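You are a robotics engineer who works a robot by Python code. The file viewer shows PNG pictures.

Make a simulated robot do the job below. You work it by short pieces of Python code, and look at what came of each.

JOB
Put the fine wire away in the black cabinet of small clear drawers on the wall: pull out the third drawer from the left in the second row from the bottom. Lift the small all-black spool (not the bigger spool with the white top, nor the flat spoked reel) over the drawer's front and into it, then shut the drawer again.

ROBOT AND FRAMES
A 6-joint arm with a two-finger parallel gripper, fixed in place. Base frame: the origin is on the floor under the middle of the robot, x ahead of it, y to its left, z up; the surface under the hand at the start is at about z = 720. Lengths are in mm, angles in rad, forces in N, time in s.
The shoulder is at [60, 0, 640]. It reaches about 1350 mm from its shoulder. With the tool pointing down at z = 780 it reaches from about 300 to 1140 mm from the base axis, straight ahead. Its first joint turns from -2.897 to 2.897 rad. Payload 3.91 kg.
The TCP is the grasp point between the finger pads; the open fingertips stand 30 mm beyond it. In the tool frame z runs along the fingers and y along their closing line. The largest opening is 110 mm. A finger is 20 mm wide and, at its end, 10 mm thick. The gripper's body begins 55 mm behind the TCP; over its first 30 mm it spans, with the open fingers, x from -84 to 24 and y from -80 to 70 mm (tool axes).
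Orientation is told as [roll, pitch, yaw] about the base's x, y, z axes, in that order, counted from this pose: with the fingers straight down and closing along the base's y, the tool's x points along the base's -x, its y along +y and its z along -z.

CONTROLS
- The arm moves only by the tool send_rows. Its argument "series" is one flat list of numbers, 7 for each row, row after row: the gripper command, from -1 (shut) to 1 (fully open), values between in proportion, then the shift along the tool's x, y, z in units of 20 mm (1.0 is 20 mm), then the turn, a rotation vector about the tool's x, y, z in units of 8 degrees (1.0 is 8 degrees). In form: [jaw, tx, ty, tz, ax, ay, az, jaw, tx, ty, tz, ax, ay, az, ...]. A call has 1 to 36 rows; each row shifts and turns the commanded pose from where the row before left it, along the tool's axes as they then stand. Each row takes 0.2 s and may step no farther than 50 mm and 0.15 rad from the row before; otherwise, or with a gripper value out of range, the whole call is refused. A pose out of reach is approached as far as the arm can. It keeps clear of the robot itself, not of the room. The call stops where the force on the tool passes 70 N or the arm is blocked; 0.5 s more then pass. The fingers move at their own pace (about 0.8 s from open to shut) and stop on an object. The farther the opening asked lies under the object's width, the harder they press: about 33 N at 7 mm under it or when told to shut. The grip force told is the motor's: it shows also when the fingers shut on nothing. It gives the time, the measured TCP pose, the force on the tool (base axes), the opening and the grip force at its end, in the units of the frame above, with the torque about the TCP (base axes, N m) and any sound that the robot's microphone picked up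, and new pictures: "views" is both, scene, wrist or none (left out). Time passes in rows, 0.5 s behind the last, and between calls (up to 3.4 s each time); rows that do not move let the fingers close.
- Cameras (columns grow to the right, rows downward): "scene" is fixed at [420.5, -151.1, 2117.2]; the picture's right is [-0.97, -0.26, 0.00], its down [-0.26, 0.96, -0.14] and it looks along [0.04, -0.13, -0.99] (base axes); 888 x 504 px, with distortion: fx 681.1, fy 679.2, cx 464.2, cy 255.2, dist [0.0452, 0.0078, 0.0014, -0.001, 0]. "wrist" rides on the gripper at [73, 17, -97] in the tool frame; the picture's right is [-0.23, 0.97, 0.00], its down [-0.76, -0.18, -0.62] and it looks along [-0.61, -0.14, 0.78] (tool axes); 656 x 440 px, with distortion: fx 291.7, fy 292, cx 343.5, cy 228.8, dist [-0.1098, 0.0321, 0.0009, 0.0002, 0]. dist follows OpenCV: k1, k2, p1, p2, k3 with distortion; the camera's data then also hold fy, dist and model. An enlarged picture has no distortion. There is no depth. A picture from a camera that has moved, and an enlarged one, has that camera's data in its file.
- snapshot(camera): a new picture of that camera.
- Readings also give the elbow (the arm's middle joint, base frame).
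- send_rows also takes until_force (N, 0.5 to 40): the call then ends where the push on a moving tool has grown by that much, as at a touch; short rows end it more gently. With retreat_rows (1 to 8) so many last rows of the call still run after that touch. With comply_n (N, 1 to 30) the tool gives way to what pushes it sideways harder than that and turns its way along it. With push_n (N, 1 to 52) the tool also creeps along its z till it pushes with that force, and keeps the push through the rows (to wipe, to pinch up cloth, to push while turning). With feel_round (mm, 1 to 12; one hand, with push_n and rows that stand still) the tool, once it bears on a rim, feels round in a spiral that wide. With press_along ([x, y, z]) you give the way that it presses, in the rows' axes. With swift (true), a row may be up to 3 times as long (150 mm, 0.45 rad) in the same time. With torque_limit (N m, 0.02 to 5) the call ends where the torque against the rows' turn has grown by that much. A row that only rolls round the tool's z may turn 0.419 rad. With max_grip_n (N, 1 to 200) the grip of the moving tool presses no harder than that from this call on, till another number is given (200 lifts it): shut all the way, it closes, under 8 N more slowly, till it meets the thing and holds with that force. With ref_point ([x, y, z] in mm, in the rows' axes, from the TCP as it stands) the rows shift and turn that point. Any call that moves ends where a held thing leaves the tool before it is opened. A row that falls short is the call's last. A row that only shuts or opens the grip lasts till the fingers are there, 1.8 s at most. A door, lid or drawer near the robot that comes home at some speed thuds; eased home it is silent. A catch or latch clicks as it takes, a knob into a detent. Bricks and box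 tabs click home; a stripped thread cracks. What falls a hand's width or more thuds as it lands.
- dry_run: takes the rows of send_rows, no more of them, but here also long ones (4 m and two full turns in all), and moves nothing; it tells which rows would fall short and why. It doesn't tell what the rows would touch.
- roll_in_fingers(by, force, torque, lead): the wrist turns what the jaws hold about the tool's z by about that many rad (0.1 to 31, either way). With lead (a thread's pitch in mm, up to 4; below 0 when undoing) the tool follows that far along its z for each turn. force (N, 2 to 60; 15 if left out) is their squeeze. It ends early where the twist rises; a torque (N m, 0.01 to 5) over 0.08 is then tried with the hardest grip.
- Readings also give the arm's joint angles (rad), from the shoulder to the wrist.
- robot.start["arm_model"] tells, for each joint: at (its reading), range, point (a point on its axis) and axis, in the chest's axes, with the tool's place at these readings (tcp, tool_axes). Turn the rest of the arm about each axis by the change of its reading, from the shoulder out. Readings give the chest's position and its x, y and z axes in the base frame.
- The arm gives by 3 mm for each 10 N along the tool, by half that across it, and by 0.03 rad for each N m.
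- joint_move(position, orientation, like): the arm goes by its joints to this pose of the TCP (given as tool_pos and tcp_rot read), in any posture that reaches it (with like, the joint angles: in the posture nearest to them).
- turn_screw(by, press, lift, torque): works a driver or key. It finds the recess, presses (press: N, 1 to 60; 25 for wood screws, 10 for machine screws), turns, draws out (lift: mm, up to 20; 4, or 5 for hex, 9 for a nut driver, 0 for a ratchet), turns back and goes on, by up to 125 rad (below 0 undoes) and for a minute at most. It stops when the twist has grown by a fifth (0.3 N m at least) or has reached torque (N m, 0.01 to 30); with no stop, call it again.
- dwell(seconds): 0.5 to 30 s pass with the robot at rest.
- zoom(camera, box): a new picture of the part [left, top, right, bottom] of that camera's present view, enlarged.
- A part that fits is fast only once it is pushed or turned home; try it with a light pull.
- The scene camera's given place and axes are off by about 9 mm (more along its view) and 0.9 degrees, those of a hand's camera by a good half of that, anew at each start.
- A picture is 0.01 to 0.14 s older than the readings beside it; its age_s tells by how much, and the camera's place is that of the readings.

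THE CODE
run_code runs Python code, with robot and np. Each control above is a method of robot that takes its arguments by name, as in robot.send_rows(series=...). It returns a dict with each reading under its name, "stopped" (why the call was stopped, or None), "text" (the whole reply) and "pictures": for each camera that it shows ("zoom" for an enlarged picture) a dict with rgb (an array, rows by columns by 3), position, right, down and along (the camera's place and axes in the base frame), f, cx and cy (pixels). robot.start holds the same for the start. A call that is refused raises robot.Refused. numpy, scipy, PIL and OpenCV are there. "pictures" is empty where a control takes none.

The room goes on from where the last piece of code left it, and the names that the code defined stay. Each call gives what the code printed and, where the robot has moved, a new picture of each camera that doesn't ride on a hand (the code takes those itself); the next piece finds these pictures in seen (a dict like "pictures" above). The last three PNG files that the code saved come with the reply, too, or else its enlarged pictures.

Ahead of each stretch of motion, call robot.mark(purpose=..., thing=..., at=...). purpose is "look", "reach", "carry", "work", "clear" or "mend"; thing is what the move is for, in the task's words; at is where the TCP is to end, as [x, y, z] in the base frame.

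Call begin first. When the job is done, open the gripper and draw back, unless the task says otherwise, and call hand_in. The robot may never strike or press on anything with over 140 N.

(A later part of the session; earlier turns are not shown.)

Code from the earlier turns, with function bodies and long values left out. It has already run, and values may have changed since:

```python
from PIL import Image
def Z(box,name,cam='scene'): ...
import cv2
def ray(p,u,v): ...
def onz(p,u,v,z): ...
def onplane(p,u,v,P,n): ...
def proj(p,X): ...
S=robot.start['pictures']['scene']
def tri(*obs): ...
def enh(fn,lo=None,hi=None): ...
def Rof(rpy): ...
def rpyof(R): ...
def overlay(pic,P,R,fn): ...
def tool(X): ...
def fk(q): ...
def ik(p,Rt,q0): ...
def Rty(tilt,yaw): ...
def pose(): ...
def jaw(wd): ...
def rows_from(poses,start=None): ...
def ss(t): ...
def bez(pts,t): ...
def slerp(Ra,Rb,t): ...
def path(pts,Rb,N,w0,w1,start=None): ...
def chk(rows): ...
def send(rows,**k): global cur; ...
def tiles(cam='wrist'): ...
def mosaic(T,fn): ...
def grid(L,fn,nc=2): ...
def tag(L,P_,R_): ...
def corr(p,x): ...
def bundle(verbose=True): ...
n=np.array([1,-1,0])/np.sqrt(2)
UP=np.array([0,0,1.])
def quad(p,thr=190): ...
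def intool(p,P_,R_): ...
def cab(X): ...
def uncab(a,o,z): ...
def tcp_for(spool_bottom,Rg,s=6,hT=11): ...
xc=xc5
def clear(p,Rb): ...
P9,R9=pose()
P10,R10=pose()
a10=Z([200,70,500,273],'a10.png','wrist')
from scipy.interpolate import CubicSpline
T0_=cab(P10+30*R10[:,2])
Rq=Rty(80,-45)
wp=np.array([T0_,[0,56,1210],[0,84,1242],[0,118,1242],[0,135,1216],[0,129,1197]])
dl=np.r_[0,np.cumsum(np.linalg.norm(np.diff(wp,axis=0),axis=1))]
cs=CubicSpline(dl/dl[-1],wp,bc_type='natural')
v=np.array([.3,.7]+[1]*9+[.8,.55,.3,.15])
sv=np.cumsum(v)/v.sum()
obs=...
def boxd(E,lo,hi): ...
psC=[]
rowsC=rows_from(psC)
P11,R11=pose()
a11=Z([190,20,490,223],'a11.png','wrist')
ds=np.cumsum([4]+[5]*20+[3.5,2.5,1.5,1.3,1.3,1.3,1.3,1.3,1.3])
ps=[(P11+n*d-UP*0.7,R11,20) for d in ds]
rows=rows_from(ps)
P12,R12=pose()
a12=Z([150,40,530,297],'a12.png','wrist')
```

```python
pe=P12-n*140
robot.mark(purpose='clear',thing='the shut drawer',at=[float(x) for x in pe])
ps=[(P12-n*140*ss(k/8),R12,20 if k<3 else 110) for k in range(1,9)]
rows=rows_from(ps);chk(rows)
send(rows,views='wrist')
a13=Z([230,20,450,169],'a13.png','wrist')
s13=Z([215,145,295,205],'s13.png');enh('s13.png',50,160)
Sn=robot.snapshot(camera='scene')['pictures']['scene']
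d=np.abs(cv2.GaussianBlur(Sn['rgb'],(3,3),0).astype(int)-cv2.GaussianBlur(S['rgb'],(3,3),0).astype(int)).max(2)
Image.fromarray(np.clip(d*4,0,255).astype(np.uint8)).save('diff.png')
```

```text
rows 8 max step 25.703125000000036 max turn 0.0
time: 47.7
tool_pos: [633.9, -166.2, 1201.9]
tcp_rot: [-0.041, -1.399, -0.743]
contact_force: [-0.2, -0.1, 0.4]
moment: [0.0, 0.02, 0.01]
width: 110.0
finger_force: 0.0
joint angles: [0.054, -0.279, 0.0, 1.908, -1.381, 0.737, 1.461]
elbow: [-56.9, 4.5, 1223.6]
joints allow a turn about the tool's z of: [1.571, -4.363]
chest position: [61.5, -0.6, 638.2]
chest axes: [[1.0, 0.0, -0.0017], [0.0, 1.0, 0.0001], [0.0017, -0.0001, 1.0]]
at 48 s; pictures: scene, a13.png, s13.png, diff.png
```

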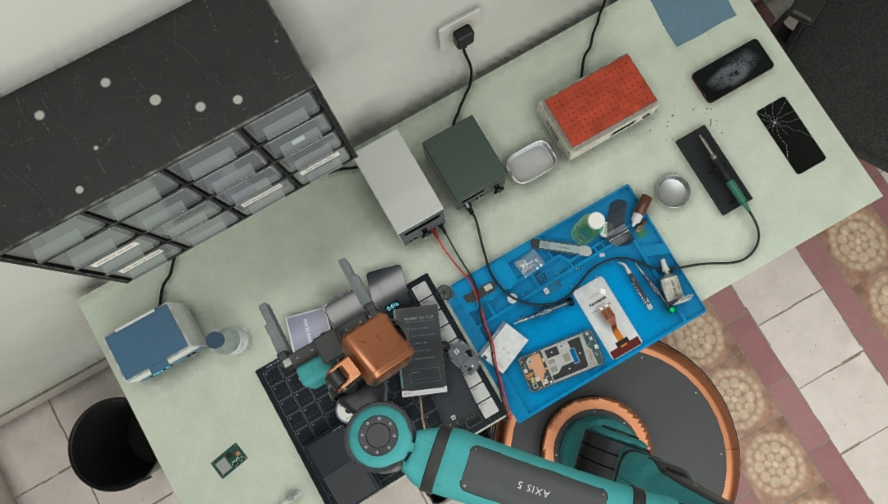

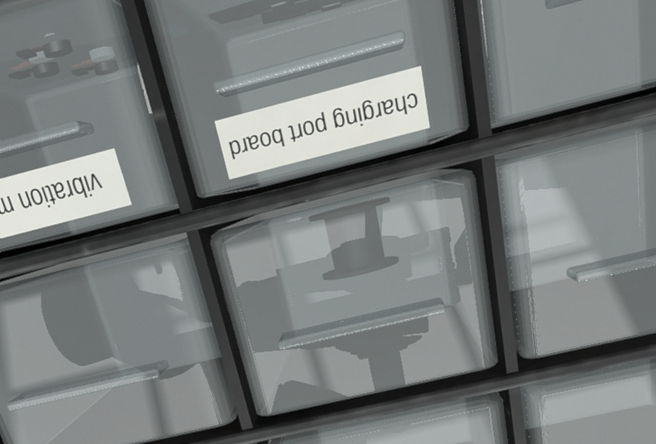

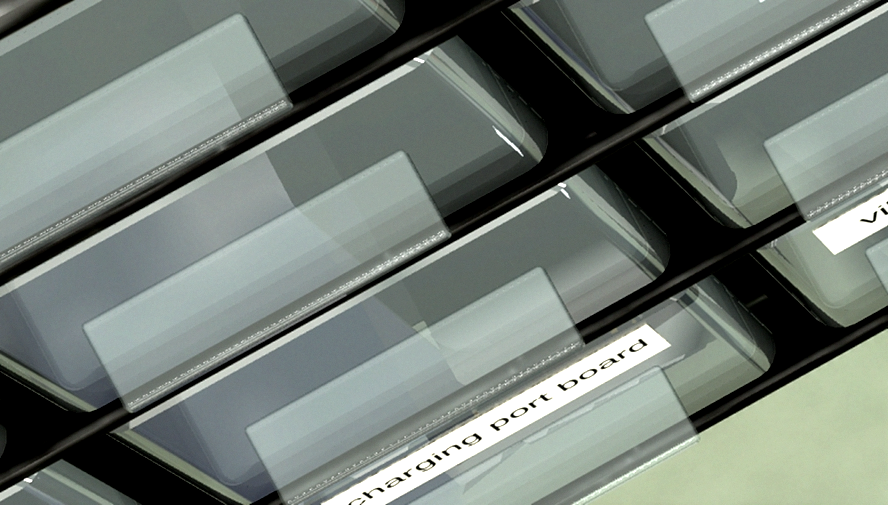

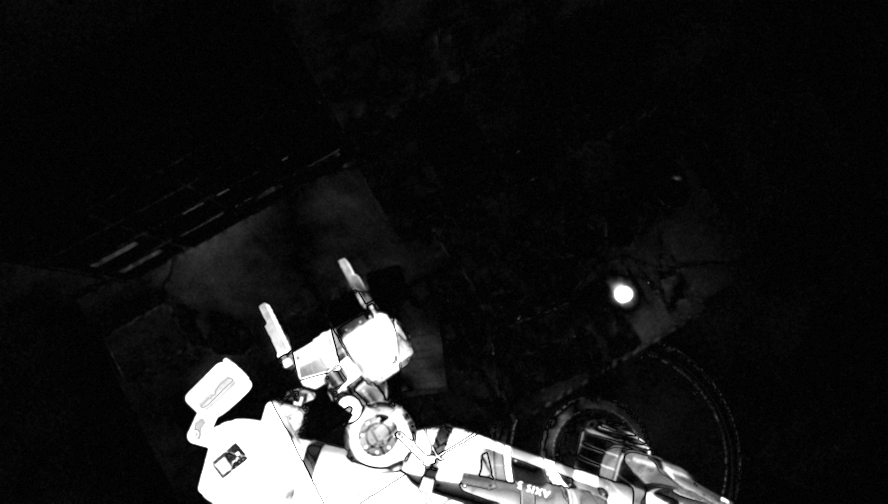

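Request:
hand_in()

```text
Handed in.
```

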